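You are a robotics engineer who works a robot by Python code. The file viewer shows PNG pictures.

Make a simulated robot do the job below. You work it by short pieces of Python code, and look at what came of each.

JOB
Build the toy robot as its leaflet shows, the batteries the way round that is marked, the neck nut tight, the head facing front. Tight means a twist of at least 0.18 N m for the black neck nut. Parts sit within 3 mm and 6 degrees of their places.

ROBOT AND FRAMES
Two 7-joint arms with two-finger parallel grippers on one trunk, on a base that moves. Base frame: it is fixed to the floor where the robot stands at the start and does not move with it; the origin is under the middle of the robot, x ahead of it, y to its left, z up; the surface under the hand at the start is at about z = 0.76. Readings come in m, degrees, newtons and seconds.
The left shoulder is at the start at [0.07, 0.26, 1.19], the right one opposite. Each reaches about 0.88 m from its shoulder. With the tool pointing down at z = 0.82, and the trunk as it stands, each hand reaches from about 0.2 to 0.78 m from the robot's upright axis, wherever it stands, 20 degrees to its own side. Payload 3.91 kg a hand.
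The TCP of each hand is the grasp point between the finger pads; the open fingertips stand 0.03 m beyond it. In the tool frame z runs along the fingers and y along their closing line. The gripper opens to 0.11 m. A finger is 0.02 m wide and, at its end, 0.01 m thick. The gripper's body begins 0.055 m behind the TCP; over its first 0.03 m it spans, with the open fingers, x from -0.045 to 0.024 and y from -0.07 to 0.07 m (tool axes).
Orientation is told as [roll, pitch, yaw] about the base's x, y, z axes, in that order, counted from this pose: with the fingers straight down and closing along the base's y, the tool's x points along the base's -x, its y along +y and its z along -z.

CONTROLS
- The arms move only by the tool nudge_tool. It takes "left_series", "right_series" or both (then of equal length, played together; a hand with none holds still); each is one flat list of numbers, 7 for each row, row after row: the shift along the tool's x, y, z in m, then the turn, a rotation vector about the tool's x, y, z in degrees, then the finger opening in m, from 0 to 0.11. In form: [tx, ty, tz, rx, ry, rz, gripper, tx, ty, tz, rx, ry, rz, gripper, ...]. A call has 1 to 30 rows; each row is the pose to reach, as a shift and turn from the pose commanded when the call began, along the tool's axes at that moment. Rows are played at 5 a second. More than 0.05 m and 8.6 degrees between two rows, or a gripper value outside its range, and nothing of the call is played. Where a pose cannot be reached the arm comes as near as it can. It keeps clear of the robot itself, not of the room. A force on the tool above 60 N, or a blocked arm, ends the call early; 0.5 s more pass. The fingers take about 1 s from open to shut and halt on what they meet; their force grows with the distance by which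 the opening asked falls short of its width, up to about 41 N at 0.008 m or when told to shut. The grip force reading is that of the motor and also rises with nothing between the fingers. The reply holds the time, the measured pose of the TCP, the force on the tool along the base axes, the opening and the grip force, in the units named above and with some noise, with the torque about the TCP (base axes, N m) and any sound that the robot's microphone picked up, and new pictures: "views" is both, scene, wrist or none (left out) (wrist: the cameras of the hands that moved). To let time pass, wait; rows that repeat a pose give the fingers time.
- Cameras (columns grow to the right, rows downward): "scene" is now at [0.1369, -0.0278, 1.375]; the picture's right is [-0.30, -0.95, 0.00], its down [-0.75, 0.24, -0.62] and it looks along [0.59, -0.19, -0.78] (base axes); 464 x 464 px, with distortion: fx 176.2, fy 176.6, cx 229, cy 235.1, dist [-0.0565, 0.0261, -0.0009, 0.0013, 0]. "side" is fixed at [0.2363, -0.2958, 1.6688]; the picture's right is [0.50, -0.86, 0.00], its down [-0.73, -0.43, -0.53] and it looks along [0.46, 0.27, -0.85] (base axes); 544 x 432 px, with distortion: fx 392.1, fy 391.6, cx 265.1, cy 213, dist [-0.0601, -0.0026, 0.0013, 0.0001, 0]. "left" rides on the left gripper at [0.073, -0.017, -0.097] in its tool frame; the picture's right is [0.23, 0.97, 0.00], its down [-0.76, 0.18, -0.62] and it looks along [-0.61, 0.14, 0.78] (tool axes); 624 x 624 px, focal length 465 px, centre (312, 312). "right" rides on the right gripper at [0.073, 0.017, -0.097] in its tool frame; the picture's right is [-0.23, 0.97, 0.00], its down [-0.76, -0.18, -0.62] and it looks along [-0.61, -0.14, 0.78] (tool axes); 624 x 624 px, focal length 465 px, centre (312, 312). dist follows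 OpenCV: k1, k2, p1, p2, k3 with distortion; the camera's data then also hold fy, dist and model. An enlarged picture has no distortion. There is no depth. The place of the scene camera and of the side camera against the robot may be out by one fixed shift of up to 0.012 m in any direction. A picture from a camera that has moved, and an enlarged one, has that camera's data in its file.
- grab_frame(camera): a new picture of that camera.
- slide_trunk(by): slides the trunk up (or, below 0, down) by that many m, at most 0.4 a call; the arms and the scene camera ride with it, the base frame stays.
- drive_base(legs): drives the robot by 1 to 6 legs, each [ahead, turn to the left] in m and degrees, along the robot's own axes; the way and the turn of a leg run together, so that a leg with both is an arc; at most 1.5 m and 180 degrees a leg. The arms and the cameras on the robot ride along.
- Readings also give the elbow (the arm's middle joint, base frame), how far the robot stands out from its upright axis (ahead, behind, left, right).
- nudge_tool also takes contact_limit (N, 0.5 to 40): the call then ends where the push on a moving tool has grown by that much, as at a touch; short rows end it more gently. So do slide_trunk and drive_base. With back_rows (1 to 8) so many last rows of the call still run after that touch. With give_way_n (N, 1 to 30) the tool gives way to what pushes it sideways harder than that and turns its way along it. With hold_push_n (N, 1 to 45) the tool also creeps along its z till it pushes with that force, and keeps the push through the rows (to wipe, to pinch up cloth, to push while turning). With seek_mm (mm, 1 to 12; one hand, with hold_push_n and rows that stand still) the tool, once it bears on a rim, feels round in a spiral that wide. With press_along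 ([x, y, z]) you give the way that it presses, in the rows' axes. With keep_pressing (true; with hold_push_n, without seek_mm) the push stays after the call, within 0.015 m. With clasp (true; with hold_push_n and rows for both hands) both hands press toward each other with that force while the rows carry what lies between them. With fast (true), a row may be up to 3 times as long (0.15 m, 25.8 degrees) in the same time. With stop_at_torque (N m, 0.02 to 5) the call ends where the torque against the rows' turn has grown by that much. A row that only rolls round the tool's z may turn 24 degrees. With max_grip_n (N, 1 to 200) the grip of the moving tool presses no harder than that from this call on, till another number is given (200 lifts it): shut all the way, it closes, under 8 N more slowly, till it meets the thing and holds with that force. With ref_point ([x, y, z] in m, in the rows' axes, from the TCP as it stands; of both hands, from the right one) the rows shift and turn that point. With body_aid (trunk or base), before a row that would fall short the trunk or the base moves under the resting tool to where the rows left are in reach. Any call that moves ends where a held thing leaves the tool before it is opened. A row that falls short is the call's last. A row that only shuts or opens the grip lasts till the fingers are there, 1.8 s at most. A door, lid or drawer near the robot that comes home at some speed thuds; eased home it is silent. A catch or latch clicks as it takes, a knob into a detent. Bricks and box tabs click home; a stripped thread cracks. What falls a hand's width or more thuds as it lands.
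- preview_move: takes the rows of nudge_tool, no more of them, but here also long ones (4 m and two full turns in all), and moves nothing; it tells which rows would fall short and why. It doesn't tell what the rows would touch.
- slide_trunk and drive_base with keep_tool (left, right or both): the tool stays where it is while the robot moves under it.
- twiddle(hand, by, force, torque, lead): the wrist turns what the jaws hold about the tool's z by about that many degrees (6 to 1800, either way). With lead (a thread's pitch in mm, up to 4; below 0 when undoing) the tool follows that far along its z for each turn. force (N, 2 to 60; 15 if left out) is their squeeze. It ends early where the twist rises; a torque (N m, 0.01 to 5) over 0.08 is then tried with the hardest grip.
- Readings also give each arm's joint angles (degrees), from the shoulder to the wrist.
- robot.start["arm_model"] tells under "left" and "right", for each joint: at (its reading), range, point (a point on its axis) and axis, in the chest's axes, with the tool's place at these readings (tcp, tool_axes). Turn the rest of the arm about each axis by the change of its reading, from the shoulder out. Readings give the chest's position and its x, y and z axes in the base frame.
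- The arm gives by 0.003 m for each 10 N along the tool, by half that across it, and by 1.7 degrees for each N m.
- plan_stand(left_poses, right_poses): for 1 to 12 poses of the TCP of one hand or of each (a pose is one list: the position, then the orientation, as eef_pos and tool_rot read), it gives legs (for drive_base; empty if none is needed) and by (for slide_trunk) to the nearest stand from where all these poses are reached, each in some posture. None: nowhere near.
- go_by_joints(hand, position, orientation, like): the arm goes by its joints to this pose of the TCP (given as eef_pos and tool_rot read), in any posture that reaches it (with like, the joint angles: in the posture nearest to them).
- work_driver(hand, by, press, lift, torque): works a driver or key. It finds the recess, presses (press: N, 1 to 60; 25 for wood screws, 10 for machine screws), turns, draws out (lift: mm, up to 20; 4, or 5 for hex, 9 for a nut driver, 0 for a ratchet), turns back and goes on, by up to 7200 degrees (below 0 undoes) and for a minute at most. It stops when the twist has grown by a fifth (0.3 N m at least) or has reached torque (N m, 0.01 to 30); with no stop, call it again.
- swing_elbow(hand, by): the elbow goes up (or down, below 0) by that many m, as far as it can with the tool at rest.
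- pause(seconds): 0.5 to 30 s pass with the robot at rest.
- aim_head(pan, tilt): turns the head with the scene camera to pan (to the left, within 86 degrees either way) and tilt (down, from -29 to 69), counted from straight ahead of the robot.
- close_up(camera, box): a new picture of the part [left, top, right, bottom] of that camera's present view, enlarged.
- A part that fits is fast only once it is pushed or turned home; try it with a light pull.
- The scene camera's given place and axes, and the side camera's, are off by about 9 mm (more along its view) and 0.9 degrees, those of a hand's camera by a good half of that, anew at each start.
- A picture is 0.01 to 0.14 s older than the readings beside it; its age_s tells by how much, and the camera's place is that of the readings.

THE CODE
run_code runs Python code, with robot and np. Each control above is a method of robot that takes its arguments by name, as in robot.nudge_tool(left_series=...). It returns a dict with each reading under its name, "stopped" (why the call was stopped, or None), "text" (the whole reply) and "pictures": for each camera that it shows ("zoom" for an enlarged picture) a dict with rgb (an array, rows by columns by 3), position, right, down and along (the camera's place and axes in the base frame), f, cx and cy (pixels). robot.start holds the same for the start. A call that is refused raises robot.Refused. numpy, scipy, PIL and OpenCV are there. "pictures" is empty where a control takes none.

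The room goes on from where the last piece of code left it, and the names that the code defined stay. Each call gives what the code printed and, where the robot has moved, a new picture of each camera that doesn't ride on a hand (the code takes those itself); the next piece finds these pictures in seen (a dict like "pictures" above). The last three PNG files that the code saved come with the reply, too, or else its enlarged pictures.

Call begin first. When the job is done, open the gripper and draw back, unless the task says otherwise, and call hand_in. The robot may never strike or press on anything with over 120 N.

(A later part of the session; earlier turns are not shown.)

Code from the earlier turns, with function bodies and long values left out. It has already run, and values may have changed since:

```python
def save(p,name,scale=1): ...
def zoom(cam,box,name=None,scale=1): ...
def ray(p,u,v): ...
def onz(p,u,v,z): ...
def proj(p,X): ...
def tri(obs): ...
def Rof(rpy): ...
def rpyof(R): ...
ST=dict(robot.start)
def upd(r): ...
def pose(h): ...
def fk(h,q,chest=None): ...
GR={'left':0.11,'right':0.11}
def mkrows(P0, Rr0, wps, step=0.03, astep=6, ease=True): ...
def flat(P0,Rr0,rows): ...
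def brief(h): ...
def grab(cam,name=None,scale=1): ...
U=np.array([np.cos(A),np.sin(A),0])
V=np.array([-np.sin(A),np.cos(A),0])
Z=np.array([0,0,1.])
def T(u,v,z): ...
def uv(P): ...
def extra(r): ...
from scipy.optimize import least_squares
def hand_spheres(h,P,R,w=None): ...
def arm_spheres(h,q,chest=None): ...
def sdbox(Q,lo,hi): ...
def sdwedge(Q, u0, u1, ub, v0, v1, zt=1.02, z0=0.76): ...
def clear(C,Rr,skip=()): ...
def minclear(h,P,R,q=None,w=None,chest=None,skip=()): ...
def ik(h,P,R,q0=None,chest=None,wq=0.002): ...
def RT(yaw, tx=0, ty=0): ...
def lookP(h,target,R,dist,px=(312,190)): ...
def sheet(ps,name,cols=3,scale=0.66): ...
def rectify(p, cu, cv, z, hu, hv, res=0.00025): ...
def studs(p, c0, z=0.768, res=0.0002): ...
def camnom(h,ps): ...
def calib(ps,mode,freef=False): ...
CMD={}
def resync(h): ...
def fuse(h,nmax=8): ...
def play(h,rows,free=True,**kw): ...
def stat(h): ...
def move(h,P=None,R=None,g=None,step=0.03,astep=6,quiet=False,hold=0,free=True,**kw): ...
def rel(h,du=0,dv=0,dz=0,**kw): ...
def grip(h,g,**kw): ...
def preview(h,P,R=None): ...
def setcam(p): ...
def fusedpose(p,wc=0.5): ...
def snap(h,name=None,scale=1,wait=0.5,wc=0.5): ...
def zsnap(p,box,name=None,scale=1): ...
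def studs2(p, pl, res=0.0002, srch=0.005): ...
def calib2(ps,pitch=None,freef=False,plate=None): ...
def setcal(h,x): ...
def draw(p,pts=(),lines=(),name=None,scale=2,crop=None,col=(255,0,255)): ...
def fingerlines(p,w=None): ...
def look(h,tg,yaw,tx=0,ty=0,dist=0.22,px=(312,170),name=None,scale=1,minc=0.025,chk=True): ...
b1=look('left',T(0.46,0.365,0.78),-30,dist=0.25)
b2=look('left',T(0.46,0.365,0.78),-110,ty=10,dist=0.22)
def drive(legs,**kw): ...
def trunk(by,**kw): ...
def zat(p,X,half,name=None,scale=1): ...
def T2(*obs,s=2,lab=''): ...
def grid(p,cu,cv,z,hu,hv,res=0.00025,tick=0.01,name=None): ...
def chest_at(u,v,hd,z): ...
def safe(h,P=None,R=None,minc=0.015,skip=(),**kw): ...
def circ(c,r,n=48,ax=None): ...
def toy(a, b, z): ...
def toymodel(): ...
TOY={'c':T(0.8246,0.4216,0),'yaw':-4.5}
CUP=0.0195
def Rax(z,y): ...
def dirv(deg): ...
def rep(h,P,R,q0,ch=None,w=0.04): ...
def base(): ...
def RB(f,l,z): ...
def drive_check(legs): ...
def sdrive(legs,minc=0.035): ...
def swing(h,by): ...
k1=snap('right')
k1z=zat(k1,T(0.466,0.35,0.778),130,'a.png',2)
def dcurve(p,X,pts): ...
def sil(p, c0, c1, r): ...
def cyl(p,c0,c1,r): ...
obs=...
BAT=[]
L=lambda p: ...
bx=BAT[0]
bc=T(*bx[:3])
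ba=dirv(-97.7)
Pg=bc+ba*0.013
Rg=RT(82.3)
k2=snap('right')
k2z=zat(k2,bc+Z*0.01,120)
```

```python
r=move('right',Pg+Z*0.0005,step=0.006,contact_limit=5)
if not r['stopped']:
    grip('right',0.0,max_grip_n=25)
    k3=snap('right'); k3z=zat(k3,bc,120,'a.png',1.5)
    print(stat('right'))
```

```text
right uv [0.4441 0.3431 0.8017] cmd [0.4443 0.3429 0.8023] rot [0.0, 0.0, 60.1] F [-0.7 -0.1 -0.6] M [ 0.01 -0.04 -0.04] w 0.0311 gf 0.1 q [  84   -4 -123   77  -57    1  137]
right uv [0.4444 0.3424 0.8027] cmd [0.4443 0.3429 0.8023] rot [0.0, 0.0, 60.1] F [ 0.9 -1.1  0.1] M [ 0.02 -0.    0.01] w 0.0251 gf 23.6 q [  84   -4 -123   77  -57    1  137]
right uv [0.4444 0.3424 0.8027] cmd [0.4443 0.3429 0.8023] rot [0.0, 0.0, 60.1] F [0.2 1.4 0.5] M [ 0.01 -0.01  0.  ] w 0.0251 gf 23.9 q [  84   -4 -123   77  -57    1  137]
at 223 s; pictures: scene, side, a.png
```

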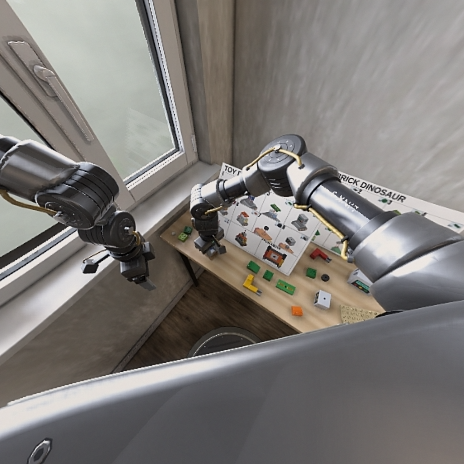

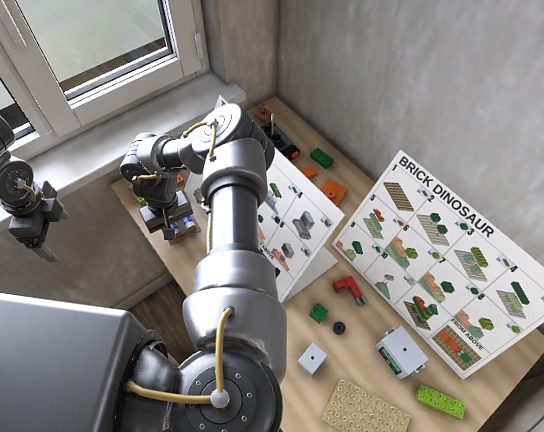

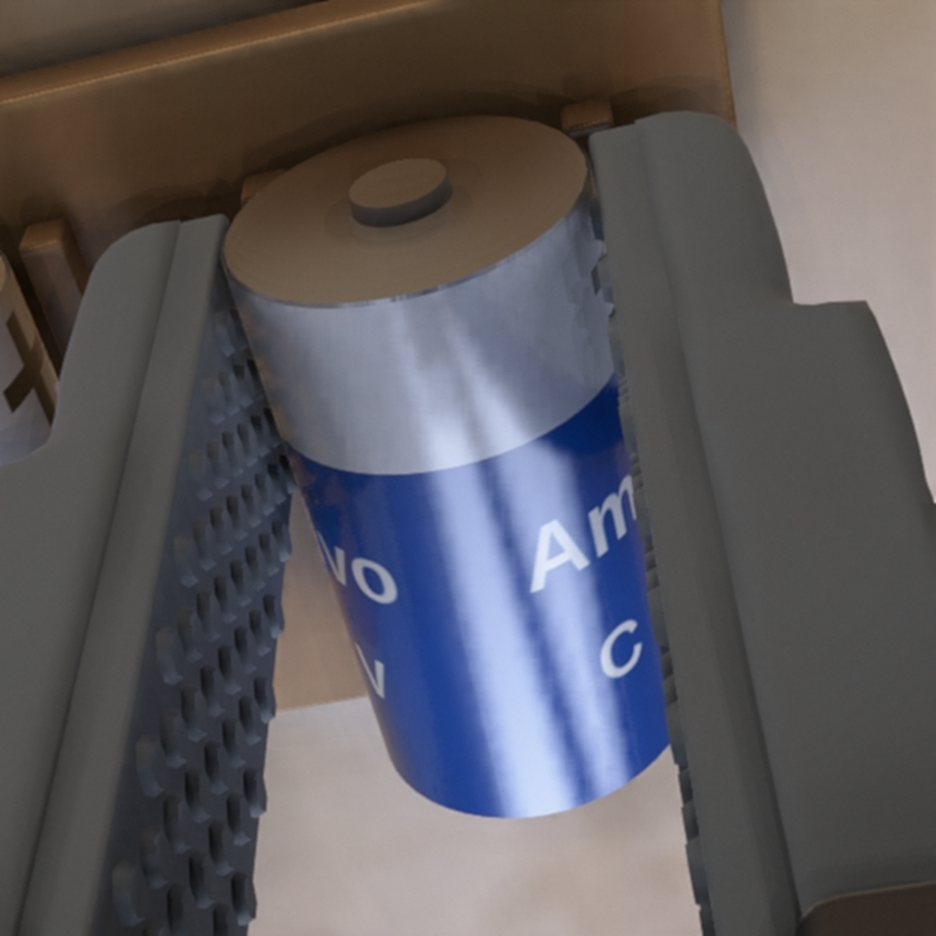

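```python
rel('right',dz=0.02,step=0.005,quiet=True); rel('right',dz=0.09,step=0.02)
safe('right',RB(0.40,-0.17,0.95),RT(85),step=0.02,quiet=True)
k4=snap('right'); k4z=zsnap(k4,[200,130,440,370],'a.png',1.5)
sdrive([[0,-45]])
upd(robot.aim_head(pan=0,tilt=52))
print(stat('right'));print(stat('left'))
```

```text
right uv [0.4441 0.3436 0.9115] cmd [0.4442 0.3428 0.9122] rot [0.0, 0.1, 60.1] F [ 1.1  0.  -0.1] M [-0.01  0.01 -0.01] w 0.0251 gf 23.7 q [  97   -2 -117   89  -63    7  143]
{'lefthand': (0.124, 'toyleaf'), 'leftarm': (0.092, 'handle'), 'righthand': (0.088, 'toyleaf'), 'rightarm': (0.178, 'toyleaf')} -> 0.082 0.002 0.2
None  base uv [ 0.0857 -0.0001] head 0.3999999999999986
right uv [ 0.4855 -0.164   0.9511] cmd [ 0.4853 -0.1637  0.9512] rot [0.2, 0.2, 18.5] F [-0.5 -0.3 -0.3] M [-0.03 -0.    0.02] w 0.0251 gf 24.0 q [ 103   22 -118  127  -65   -3  152]
left uv [0.4509 0.1769 0.9698] cmd [0.451  0.1773 0.9697] rot [0.1, 0.0, -101.5] F [ 0.1 -0.1  0. ] M [ 0.03 -0.03  0.  ] w 0.0901 gf 0.0 q [ 118   14 -135  135  -45   -4  118]
at 233 s; pictures: scene, side, a.png
```

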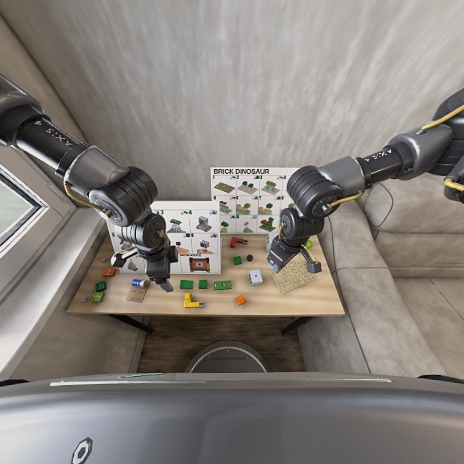

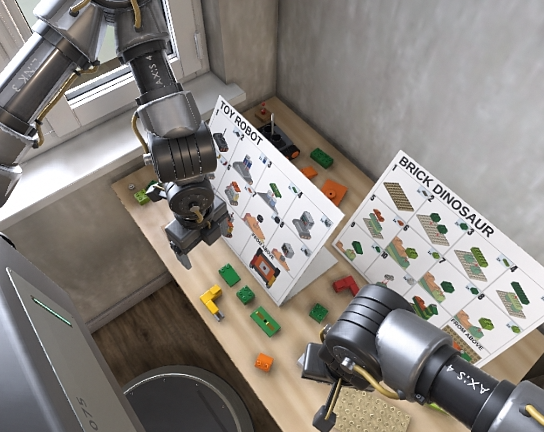

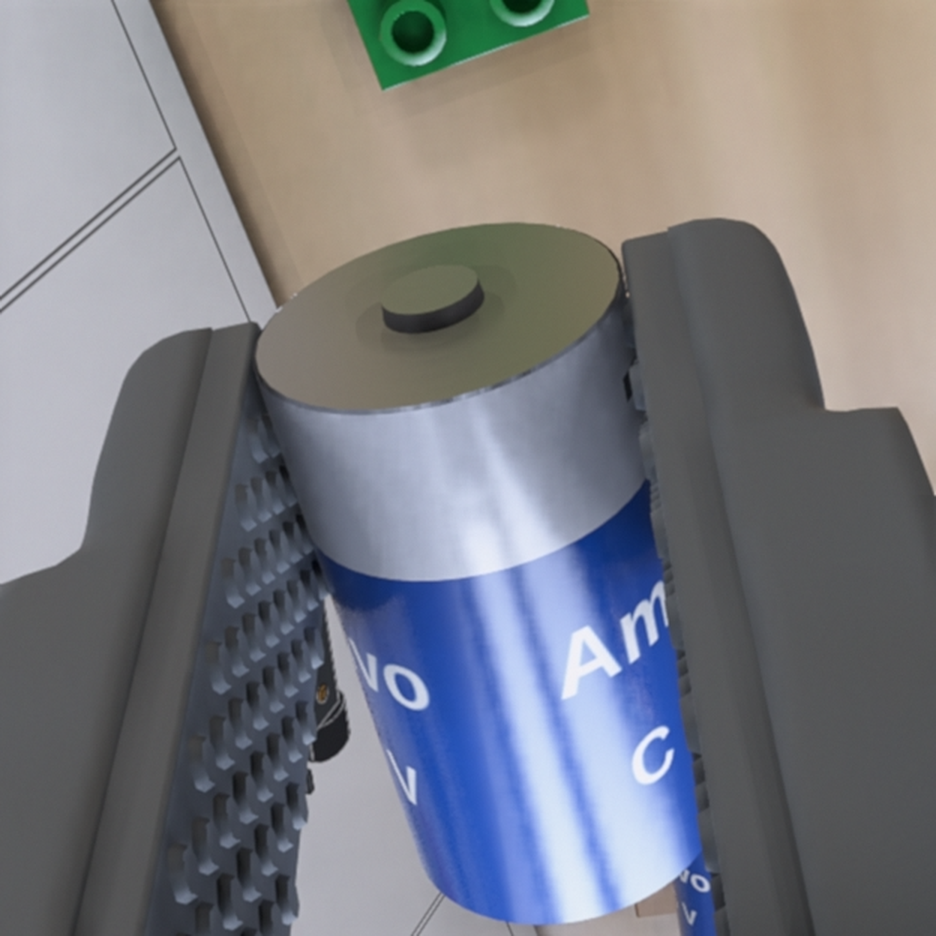

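```python
HC=T(0.47,-0.03,0.90); tl=np.radians(35); Ha=V*np.sin(tl)+Z*np.cos(tl); HzA=V*np.cos(tl)-Z*np.sin(tl)
RA=Rax(HzA,-U); RBh=Rax(-Ha,U); cA=np.array([-0.0135,0,0.0246])
safe('right',HC-RA@cA,RA,step=0.02,astep=5)
safe('left',HC+Ha*0.076,RBh,g=0.045,step=0.02,astep=5)
def batA():
    P,R=CMD['right']; c=P+R@cA; return c+R[:,0]*0.024,c-R[:,0]*0.024
m1=snap('left'); m1z=zat(m1,HC+Ha*0.02,110); draw(m1z,lines=cyl(m1z,*batA(),0.0131),name='a.png',scale=1.5);
```

```text
right uv [ 0.4713 -0.0584  0.9028] cmd [ 0.4706 -0.0581  0.9029] rot [-0.1, -55.0, 67.8] F [ 0.5  0.2 -0.7] M [-0.04  0.02 -0.02] w 0.0251 gf 23.4 q [  70   43 -108  121  -17   -6   59]
   planned clearance (0.109, 'hand table') now hand table 0.109 arm table 0.201
left uv [0.4711 0.0118 0.9621] cmd [0.4705 0.0127 0.9622] rot [0.0, -35.1, -111.9] F [ 0.8 -0.1 -0.1] M [0.03 0.   0.01] w 0.0448 gf 0.1 q [  96   21 -117  125  -31  -13   93]
   planned clearance (0.126, 'hand toyleaf') now hand toyleaf 0.126 arm toyleaf 0.203
at 239 s; pictures: scene, side, a.png
```

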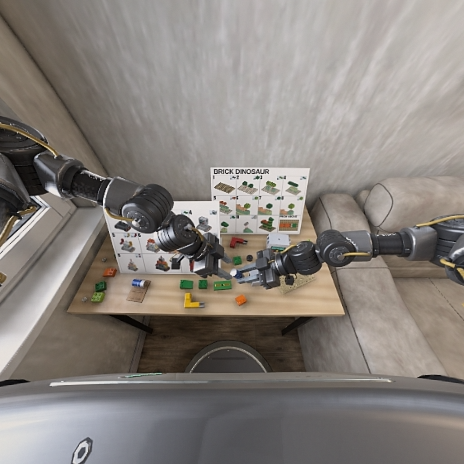

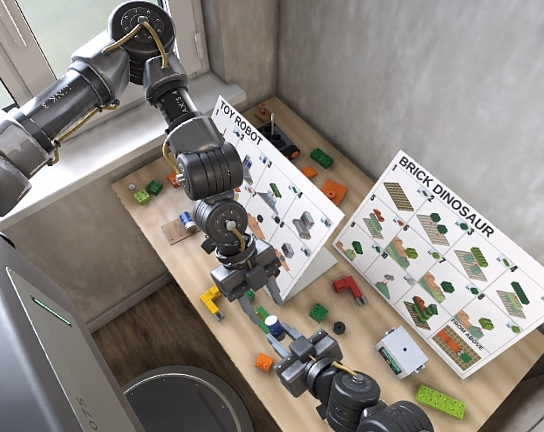

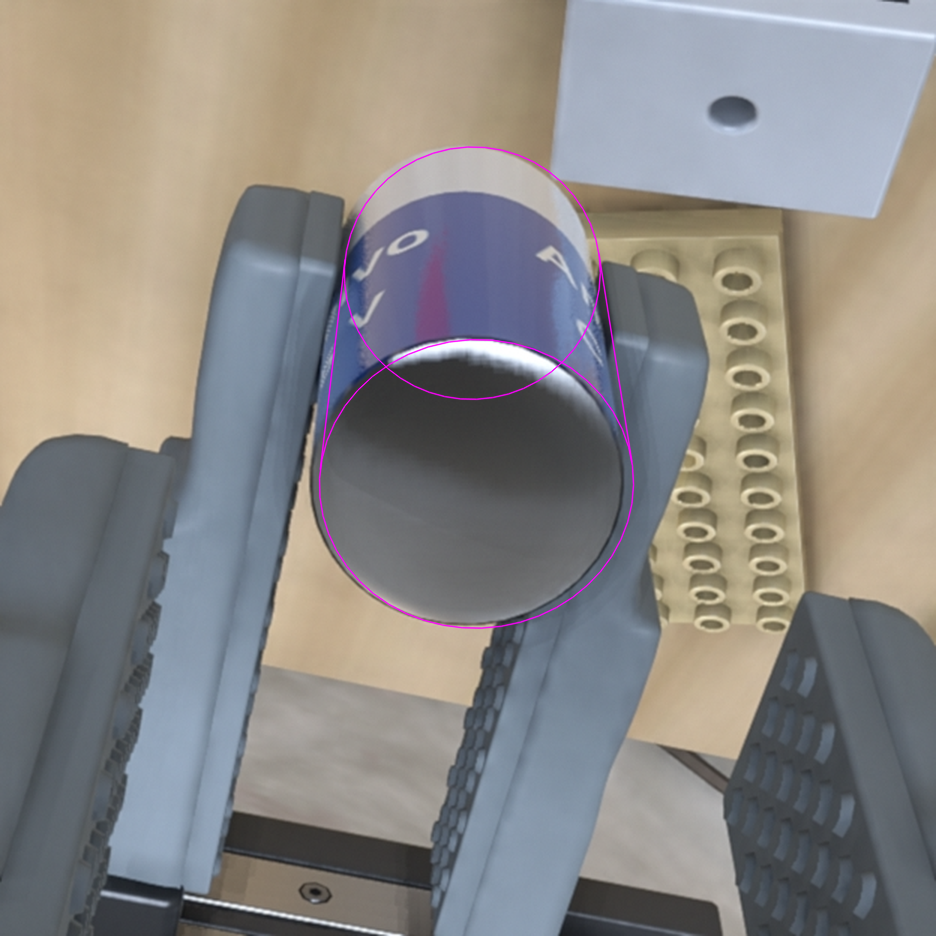

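```python
e0,e1=batA(); Pt=e1-RA[:,0]*0.012-U*0.0007
print(uv(Pt),preview('left',Pt))
r=move('left',Pt,step=0.006,contact_limit=5)
if not r['stopped']:
    grip('left',0.0,max_grip_n=25); print(stat('right'))
    m2=snap('left'); m2z=zat(m2,HC+Ha*0.01,110,'a.png',1.5)
```

```text
[ 0.47   -0.0096  0.9294] every row is in reach
left uv [ 0.4706 -0.0103  0.93  ] cmd [ 0.4702 -0.0098  0.9296] rot [0.0, -34.9, -111.9] F [ 0.1  0.  -0.5] M [-0.03 -0.01 -0.02] w 0.0448 gf 0.0 q [  91   17 -118  120  -29  -16   90]
left uv [ 0.4706 -0.0104  0.93  ] cmd [ 0.4702 -0.0098  0.9296] rot [-0.1, -34.9, -111.9] F [ 0.4  0.1 -0.1] M [-0.01 -0.02 -0.02] w 0.0251 gf 23.8 q [  91   17 -118  120  -29  -16   90]
right uv [ 0.4703 -0.0575  0.9024] cmd [ 0.4706 -0.0581  0.9029] rot [0.0, -55.0, 67.7] F [0.9 0.1 0.3] M [ 0.   -0.01  0.01] w 0.0251 gf 24.1 q [  69   42 -108  120  -16   -6   58]
at 243 s; pictures: scene, side, a.png
```

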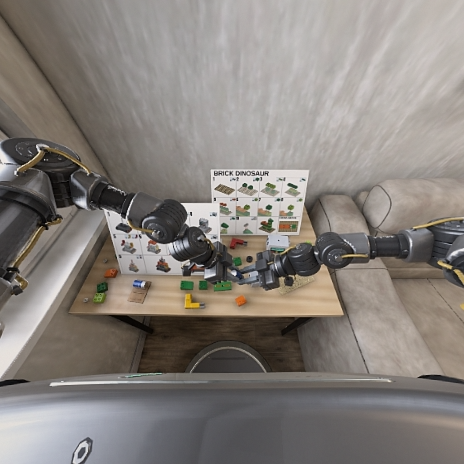

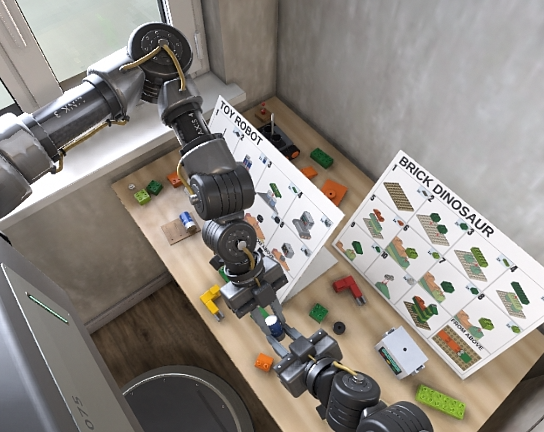

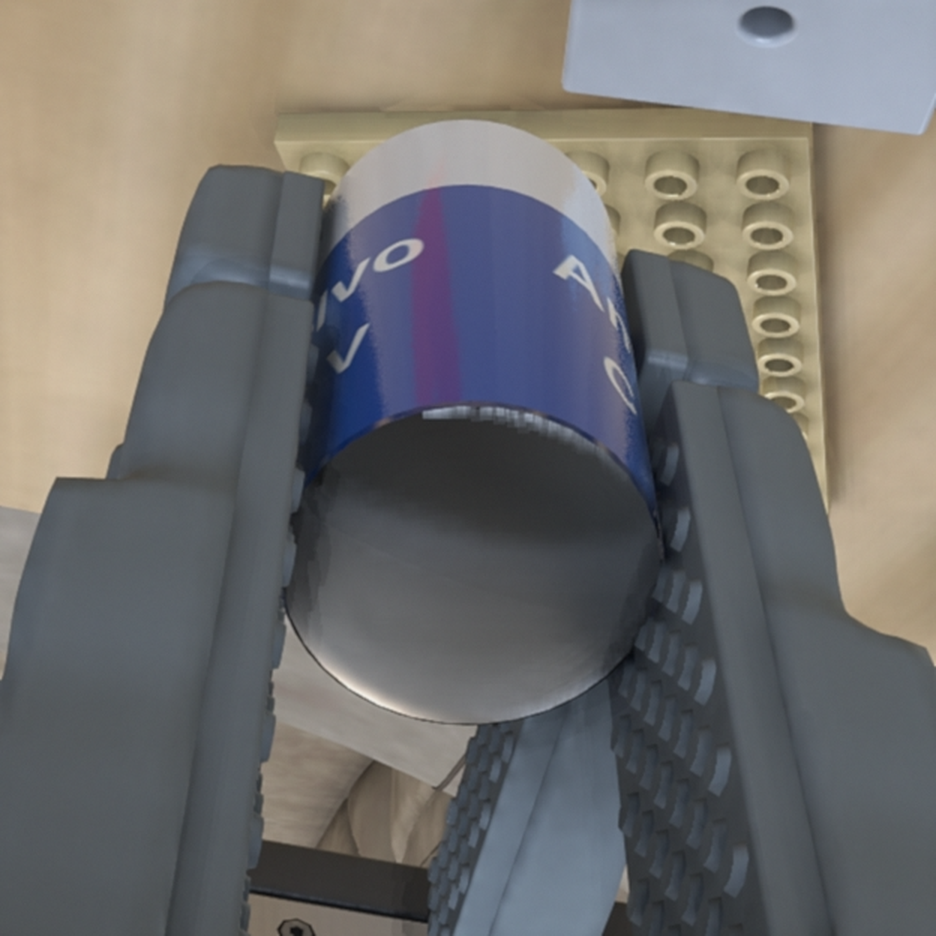

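```python
grip('right',0.06)
move('right',CMD['right'][0]-HzA*0.04,step=0.01)
m3=snap('left'); m3z=zsnap(m3,[180,100,440,360]); m4=snap('right'); m4z=zat(m4,HC,130)
def tw(p,x): return p['Pf']+p['Rf']@np.array(x)
c0,c1=tw(m3,[0,0,0.012]),tw(m3,[0,0,0.060])
draw(m3z,lines=cyl(m3z,c0,c1,0.0131),name='a.png',scale=1.5);draw(m4z,lines=cyl(m4z,c0,c1,0.0131),name='b.png',scale=1.5);
```

```text
right uv [ 0.4702 -0.0576  0.9021] cmd [ 0.4706 -0.0581  0.9029] rot [-0.1, -55.0, 67.8] F [ 0.1 -0.1 -0.6] M [0.01 0.02 0.  ] w 0.0597 gf 0.1 q [  69   42 -108  120  -16   -5   58]
right uv [ 0.4691 -0.0917  0.925 ] cmd [ 0.4701 -0.0912  0.9256] rot [-0.1, -55.0, 67.8] F [-0.5 -0.1  0.4] M [-0.   -0.02 -0.02] w 0.0597 gf 0.0 q [  71   48 -107  123  -18   -2   58]
at 246 s; pictures: scene, side, a.png, b.png
```

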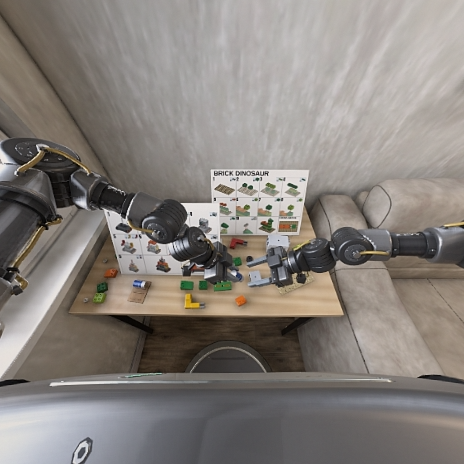

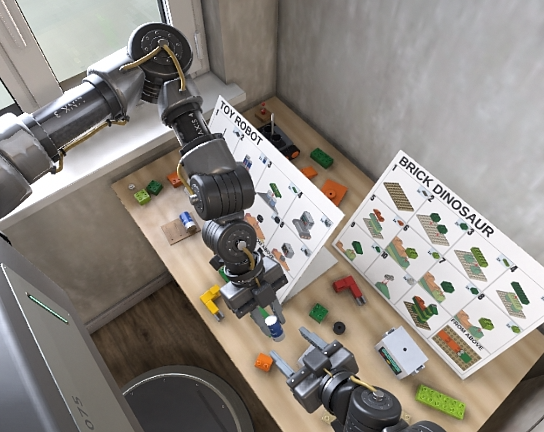

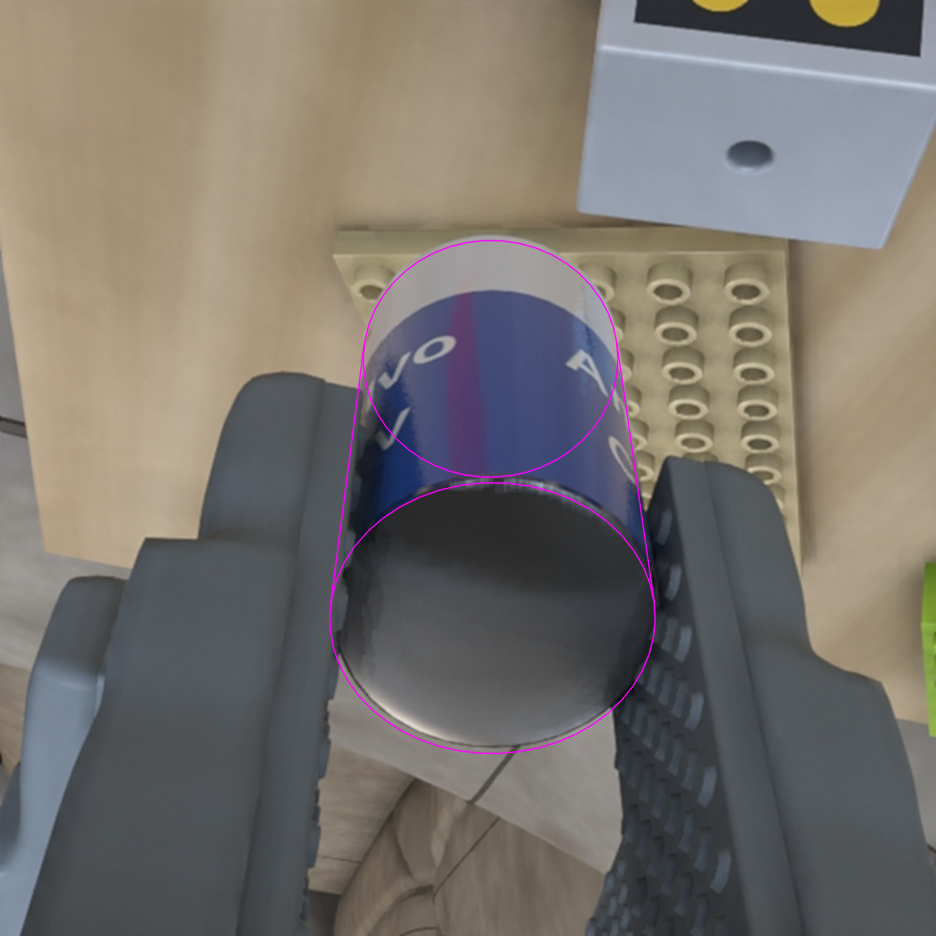

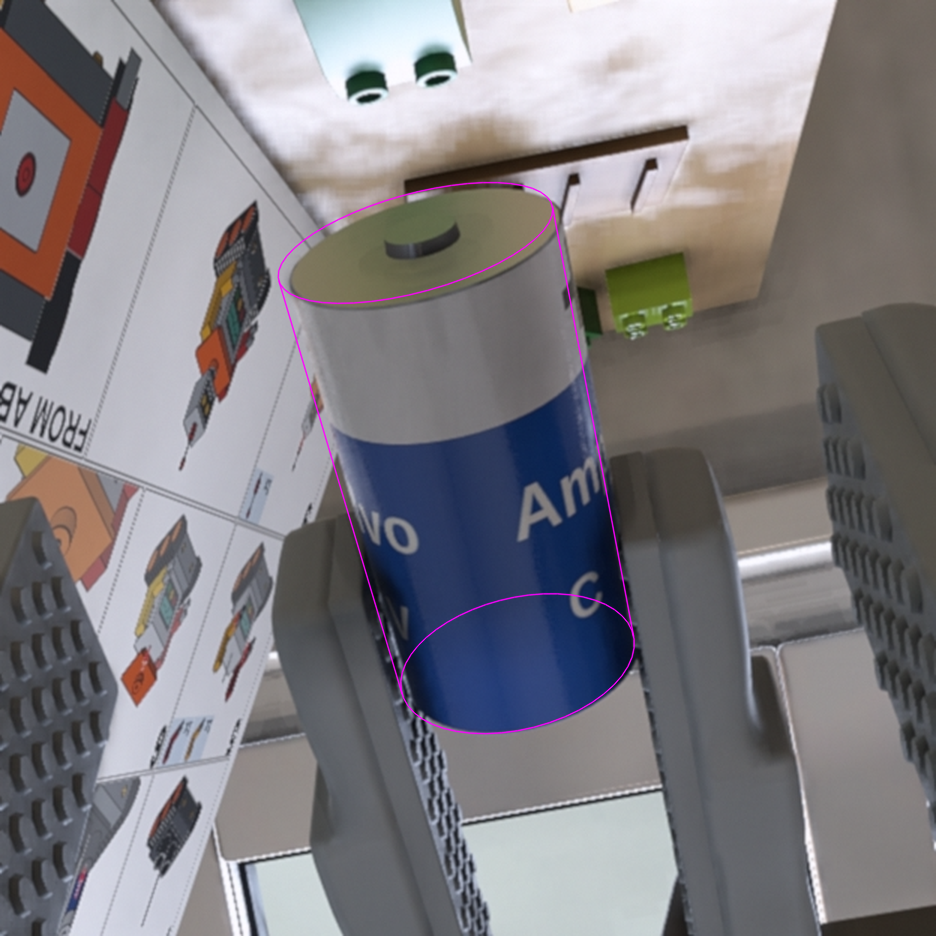

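```python
HELD={'left':[([0,0,0.05],0.016)],'right':[]}
_hs=hand_spheres
def hand_spheres(h,P,R,w=None):
    if w is None or w<0.002: w=max(GR[h],ST[h+'_grip_width'])
    C,Rr=_hs(h,P,R,w)
    if HELD[h]: C=np.vstack([C,[P+R@np.array(a) for a,b in HELD[h]]]); Rr=np.r_[Rr,[b for a,b in HELD[h]]]
    return C,Rr
safe('right',T(0.45,-0.25,0.98),RT(70),quiet=True)
safe('right',RB(0.38,-0.30,1.03),RT(40),quiet=True)
safe('left',RB(0.43,0.15,1.08),RT(-100),step=0.02,astep=5,quiet=True)
trunk(0.07)
sdrive([[0.195,0]])
upd(robot.aim_head(pan=25,tilt=50))
safe('left',T(0.83,0.36,1.14),RT(-150),step=0.02,astep=5)
safe('left',T(0.83,0.39,1.12),RT(TOY['yaw']-270),step=0.02,astep=6)
```

```text
None  [0.0766, -0.0309, 1.3236] [-0.833, 0.107]
{'lefthand': (0.059, 'toyleaf'), 'leftarm': (0.22, 'wall'), 'righthand': (0.208, 'dinoleaf'), 'rightarm': (0.267, 'back')} -> 0.281 0.001 0.4
None  base uv [0.2777 0.0003] head 0.3999999999999986
left uv [0.8307 0.3606 1.1403] cmd [0.8303 0.3603 1.1401] rot [0.3, 0.2, -171.9] F [-0.7  0.1 -0.8] M [-0.01 -0.01 -0.02] w 0.0251 gf 24.0 q [ 122   37 -131   94  -67   23   -7]
   planned clearance (0.059, 'hand toyleaf') now hand back 0.065 arm back 0.105
left uv [0.8298 0.3911 1.12  ] cmd [0.8299 0.3904 1.12  ] rot [0.1, -0.1, 63.6] F [-0.4 -0.6 -0.2] M [-0.01  0.01  0.02] w 0.0251 gf 23.9 q [ 118   40 -129   92  -69   20 -137]
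   planned clearance (0.044, 'hand back') now hand back 0.077 arm back 0.104
at 265 s; pictures: scene, side
```

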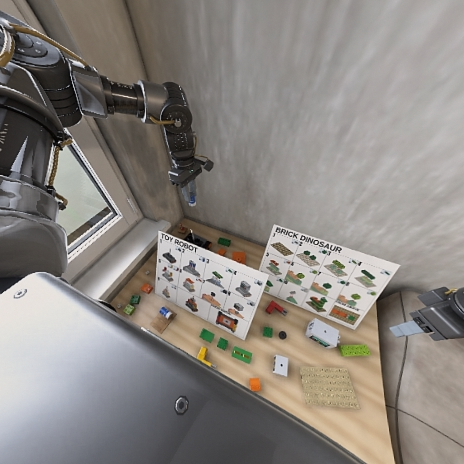

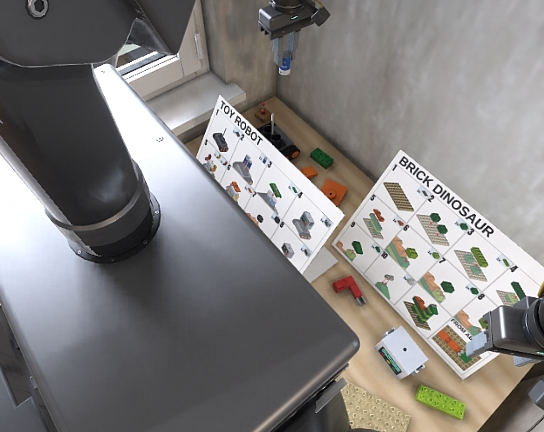

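```python
def toymodel():
    L=[circ(toy(0,s*CUP,0.830),r) for s in(-1,1) for r in(0.0137,0.0157)]
    L.append([toy(a*0.024,b*0.038,0.8052) for a,b in[(1,1),(1,-1),(-1,-1),(-1,1),(1,1)]]); L.append(circ(toy(0,0,0.9074),0.002))
    return L
Ri=RT(TOY['yaw']-270); off=np.array([0.0005,0,0])
safe('left',toy(0,-CUP-0.006,0.99)-Ri@off,Ri,step=0.02)
safe('left',toy(0,-CUP-0.003,0.915)-Ri@off,Ri,step=0.012)
n1=snap('left'); n1z=zat(n1,toy(0,-CUP,0.845),90)
draw(n1z,lines=toymodel()+cyl(n1z,tw(n1,[0.0005,0,0.012]),tw(n1,[0.0005,0,0.060]),0.0131),name='a.png',scale=1.7);
```

```text
left uv [0.8223 0.3955 0.9899] cmd [0.8226 0.3964 0.99  ] rot [0.0, -0.1, 63.7] F [ 0.   1.  -1.2] M [-0.05 -0.02  0.  ] w 0.0251 gf 24.0 q [ 101   42 -127   89  -61    9 -138]
   planned clearance (0.046, 'hand toyleaf') now hand toyleaf 0.046 arm back 0.112
left uv [0.8219 0.4002 0.9148] cmd [0.8227 0.3998 0.915 ] rot [0.1, -0.1, 63.2] F [-0.5  0.9 -0.6] M [-0.    0.01  0.  ] w 0.0251 gf 23.9 q [  92   40 -128   82  -54    6 -141]
   planned clearance (0.035, 'hand toyleaf') now hand toyleaf 0.035 arm toyleaf 0.088
at 270 s; pictures: scene, side, a.png
```

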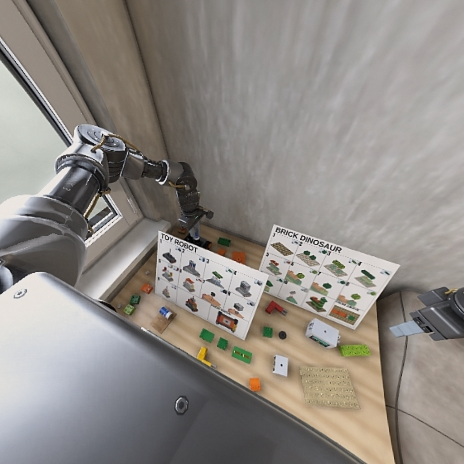

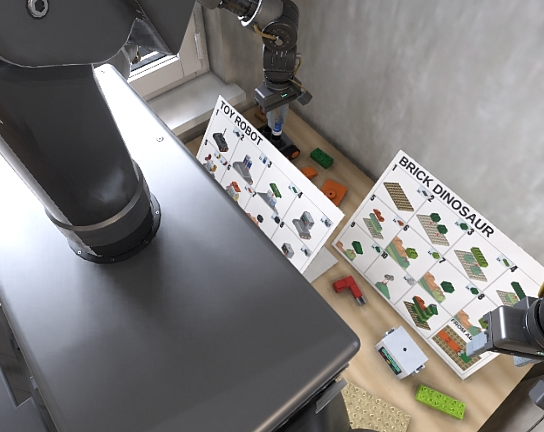

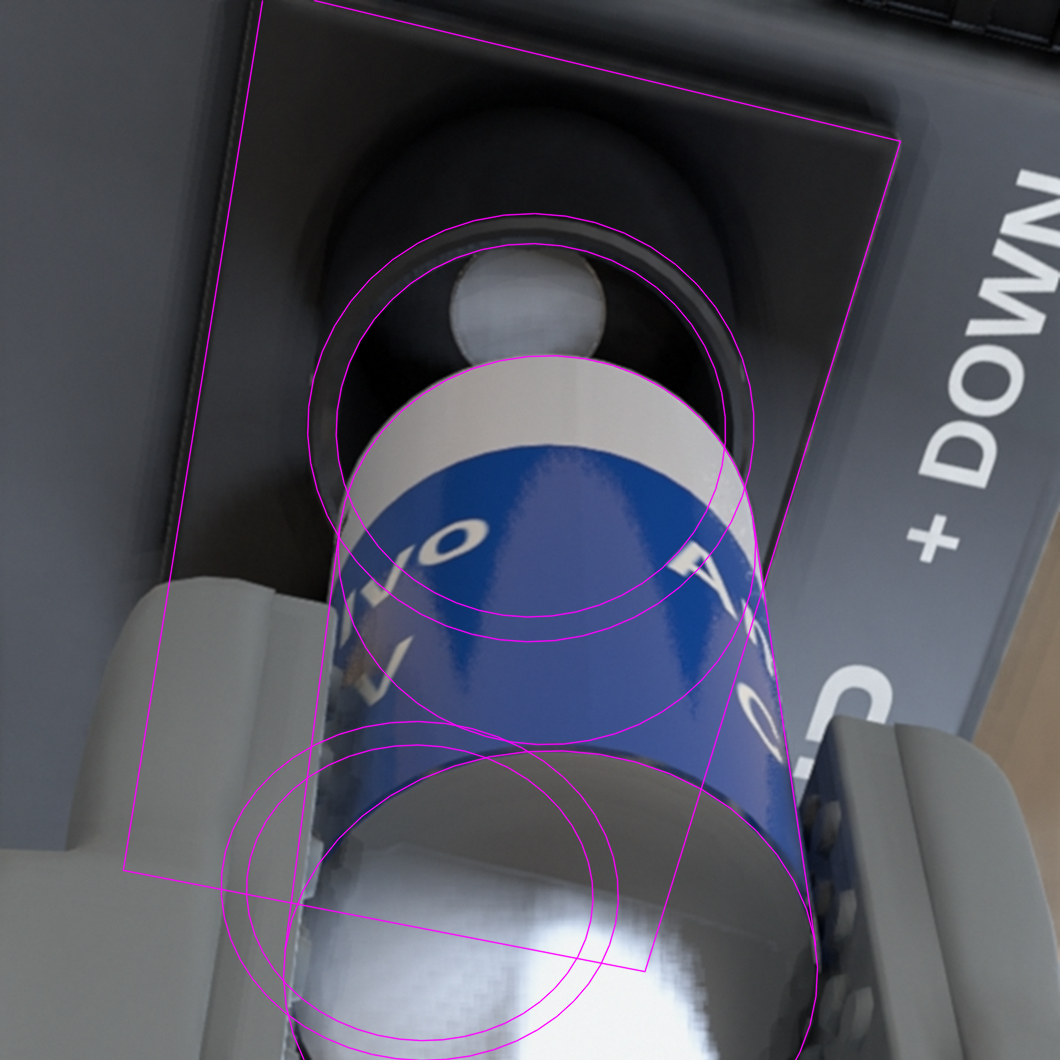

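```python
move('left',toy(0,-CUP,0.895)-Ri@off,Ri,step=0.006)
n2=snap('left'); n2z=zat(n2,toy(0,-CUP,0.84),80)
draw(n2z,lines=toymodel()[:2]+cyl(n2z,tw(n2,[0.0005,0,0.012]),tw(n2,[0.0005,0,0.060]),0.0131),name='a.png',scale=1.5);
r=move('left',toy(0,-CUP,0.864)-Ri@off,Ri,step=0.002,contact_limit=4)
n3=snap('left'); n3z=zat(n3,toy(0,-CUP,0.84),110,'b.png',1.5); print(stat('left'))
```

```text
left uv [0.8249 0.4028 0.8944] cmd [0.8234 0.4027 0.8949] rot [0.1, -0.1, 63.2] F [-1.4  0.8 -0.4] M [-0.03  0.04 -0.01] w 0.0251 gf 24.0 q [  89   39 -128   80  -52    6 -143]
  >> stopped in row 16 (left hand): the force on the tool changed by as much as was asked; the commanded pose now lies on the row's line, as far along as the tool got stopped in row 16 (left hand): the force on the tool changed by as much as was asked; the commanded pose now lies on the row's line, as far along as the tool got
left uv [0.8235 0.4033 0.8656] cmd [0.8235 0.4033 0.8656] rot [0.1, -0.1, 63.2] F [ 0.6 -0.2  0.5] M [-0.01 -0.03  0.  ] w 0.0251 gf 23.9 q [  86   38 -128   76  -49    6 -144]
left uv [0.8234 0.4033 0.8656] cmd [0.8235 0.4033 0.8656] rot [-0.1, -0.1, 63.2] F [1.5 1.6 0.8] M [ 0.04 -0.09  0.  ] w 0.0251 gf 23.3 q [  86   38 -128   76  -49    5 -144]
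at 276 s; pictures: scene, side, a.png, b.png
```

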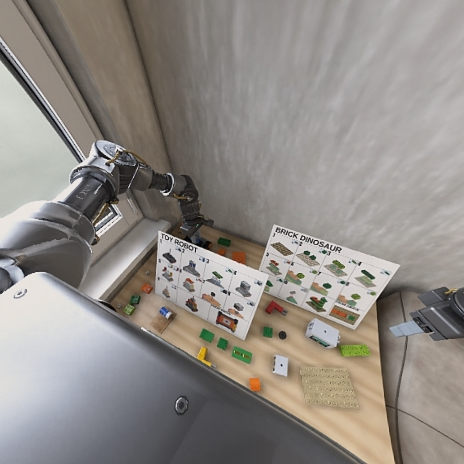

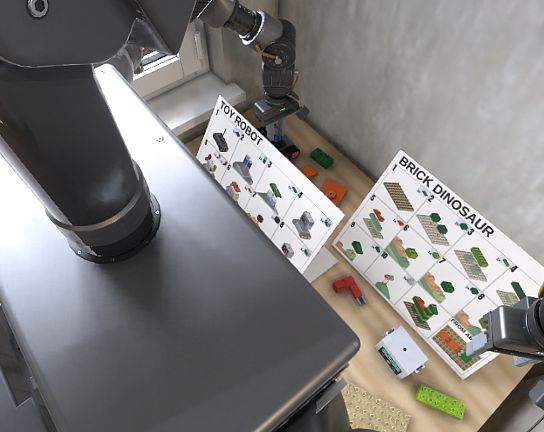

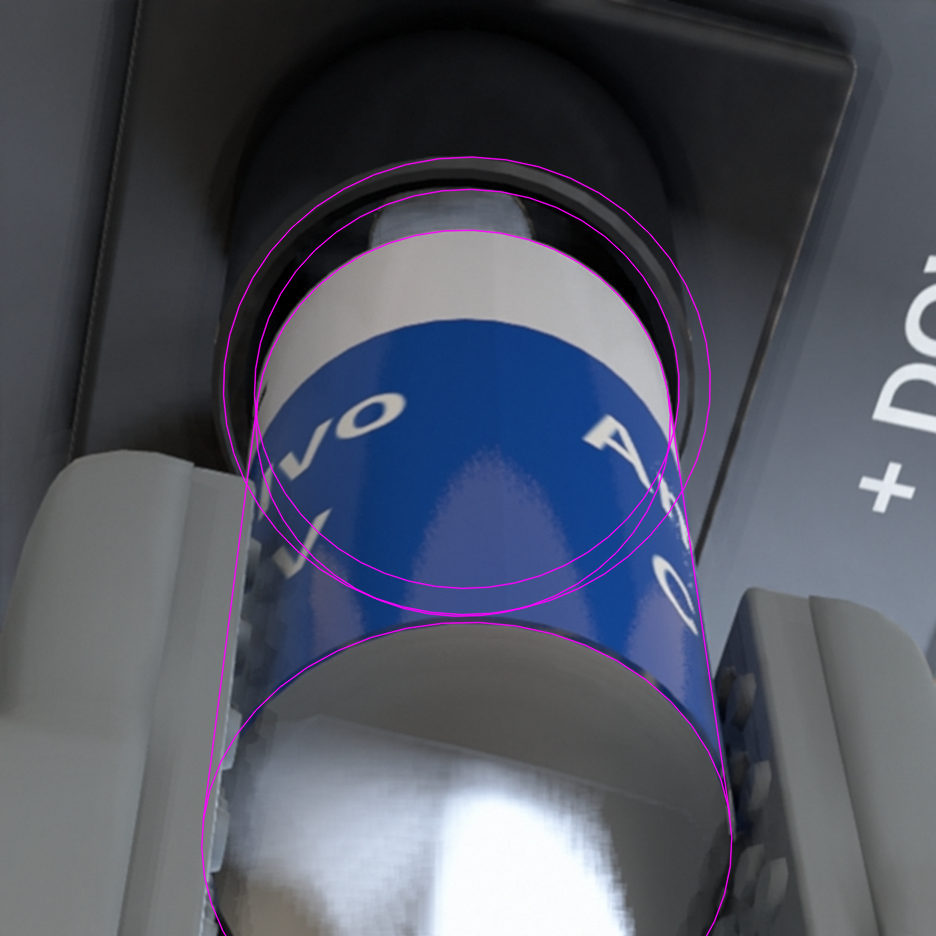

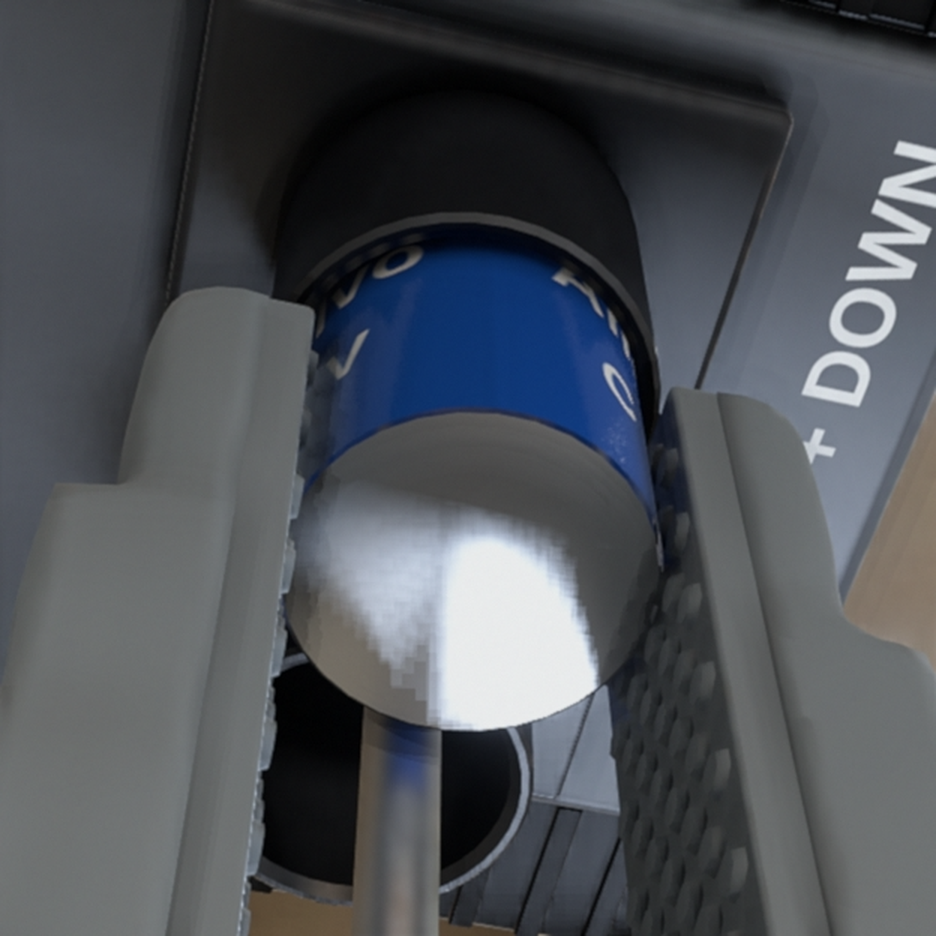

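```python
grip('left',0.04); HELD['left']=[]
rel('left',dz=0.085,step=0.015,quiet=True)
n4=snap('left'); n4z=zat(n4,toy(0,0,0.84),130); draw(n4z,lines=toymodel()[2:],name='a.png',scale=1.5)
def leave_back(yaw=-90):
    safe('left',T(0.83,0.39,1.12),step=0.025,quiet=True)
    if (rpyof(CMD['left'][1])[2]+22)%360<180: safe('left',T(0.83,0.38,1.12),RT(-170),quiet=True)
    safe('left',T(0.72,0.18,1.14),RT(yaw),quiet=True)
leave_back()
sdrive([[-0.195,0]])
safe('left',RB(0.37,0.17,1.04),RT(-80),quiet=True)
swing('left',0.05)
sdrive([[0,45]])
trunk(-0.07)
upd(robot.aim_head(pan=-10,tilt=55))
```

```text
left uv [0.8211 0.4029 0.8658] cmd [0.8235 0.4033 0.8656] rot [-0.1, -0.1, 63.7] F [-0.1 -0.1 -0.3] M [ 0.04 -0.01 -0.04] w 0.0398 gf 0.1 q [  86   38 -128   76  -49    5 -143]
{'lefthand': (0.086, 'toyleaf'), 'leftarm': (0.191, 'wall'), 'righthand': (0.228, 'dinoleaf'), 'rightarm': (0.293, 'back')} -> 0.083 -0.001 0.4
None  base uv [ 0.0821 -0.0013] head 0.5
None  [112.1, 18.1, -126.1, 135.5, -55.1, -4.0, 118.9] [0.4951 0.3567 1.4465] [0.486, 0.284, 0.434, 0.595]
{'lefthand': (0.194, 'toyleaf'), 'leftarm': (0.076, 'wall'), 'righthand': (0.111, 'toyleaf'), 'rightarm': (0.239, 'back')} -> 0.082 -0.001 45.5
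None  base uv [0.0818 0.0019] head 45.7
None  [0.0768, -0.0301, 1.2544] [-0.763, 0.177]
at 298 s; pictures: scene, side, a.png
```

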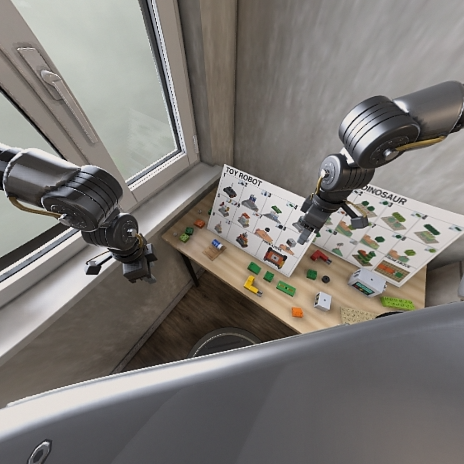

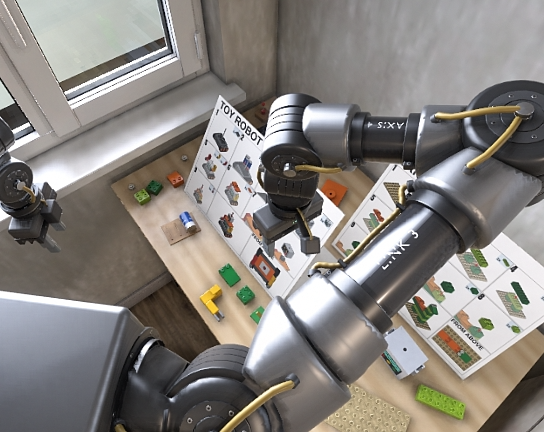

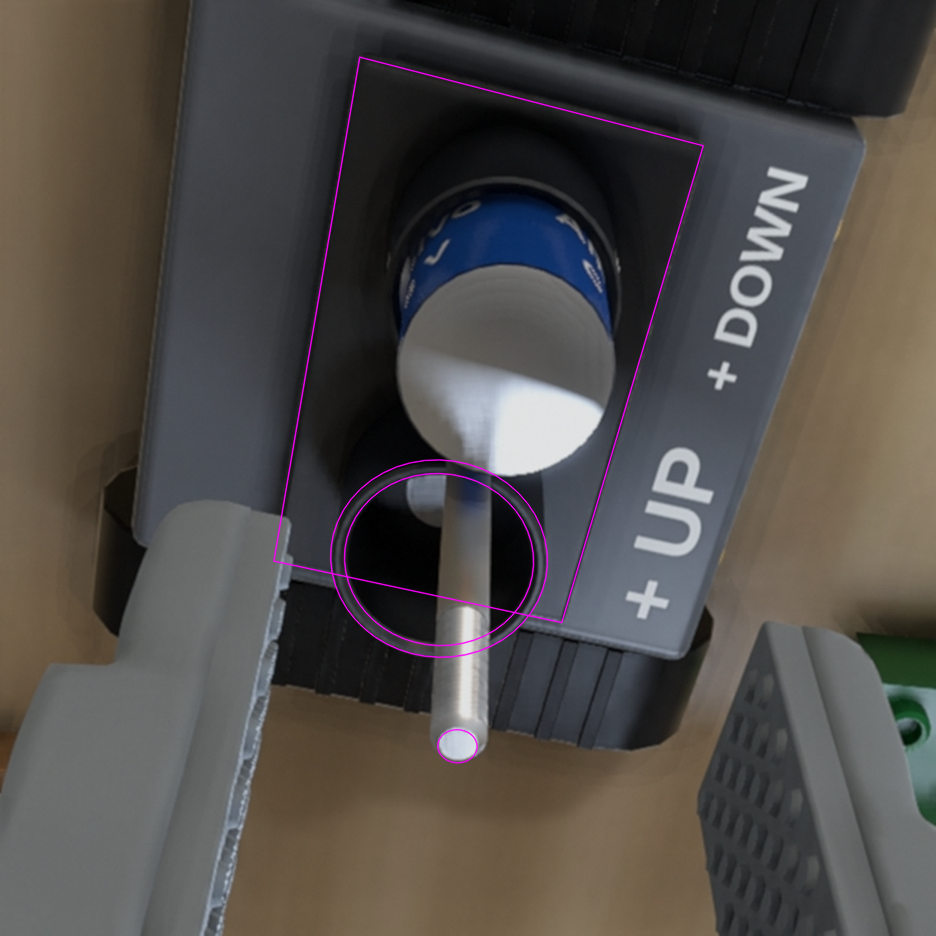

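```python
safe('right',T(0.45,0.22,1.0),RT(120),g=0.034,quiet=True)
safe('right',T(0.46,0.32,0.98),RT(262.3),quiet=True)
bx=BAT[1]; bc=T(*bx[:3])+V*0.0005
Pg=bc-ba*0.0135; Pg[2]=0.8023; Rg=RT(262.3)
safe('right',Pg+Z*0.03,Rg,step=0.02)
k2=snap('right'); k2z=zat(k2,bc+Z*0.01,120)
draw(k2z,lines=cyl(k2z,bc+ba*0.024,bc-ba*0.024,0.0131)+fingerlines(k2z),name='a.png',scale=1.5);
```

```text
right uv [0.4905 0.3628 0.8314] cmd [0.4897 0.3635 0.8321] rot [0.1, -0.1, -119.8] F [0.1 0.3 0. ] M [0.02 0.03 0.  ] w 0.0346 gf 0.1 q [  89   -5 -129   72  -52   10  -46]
   planned clearance (0.039, 'hand toyleaf') now hand toyleaf 0.039 arm toyleaf 0.136
at 308 s; pictures: scene, side, a.png
```

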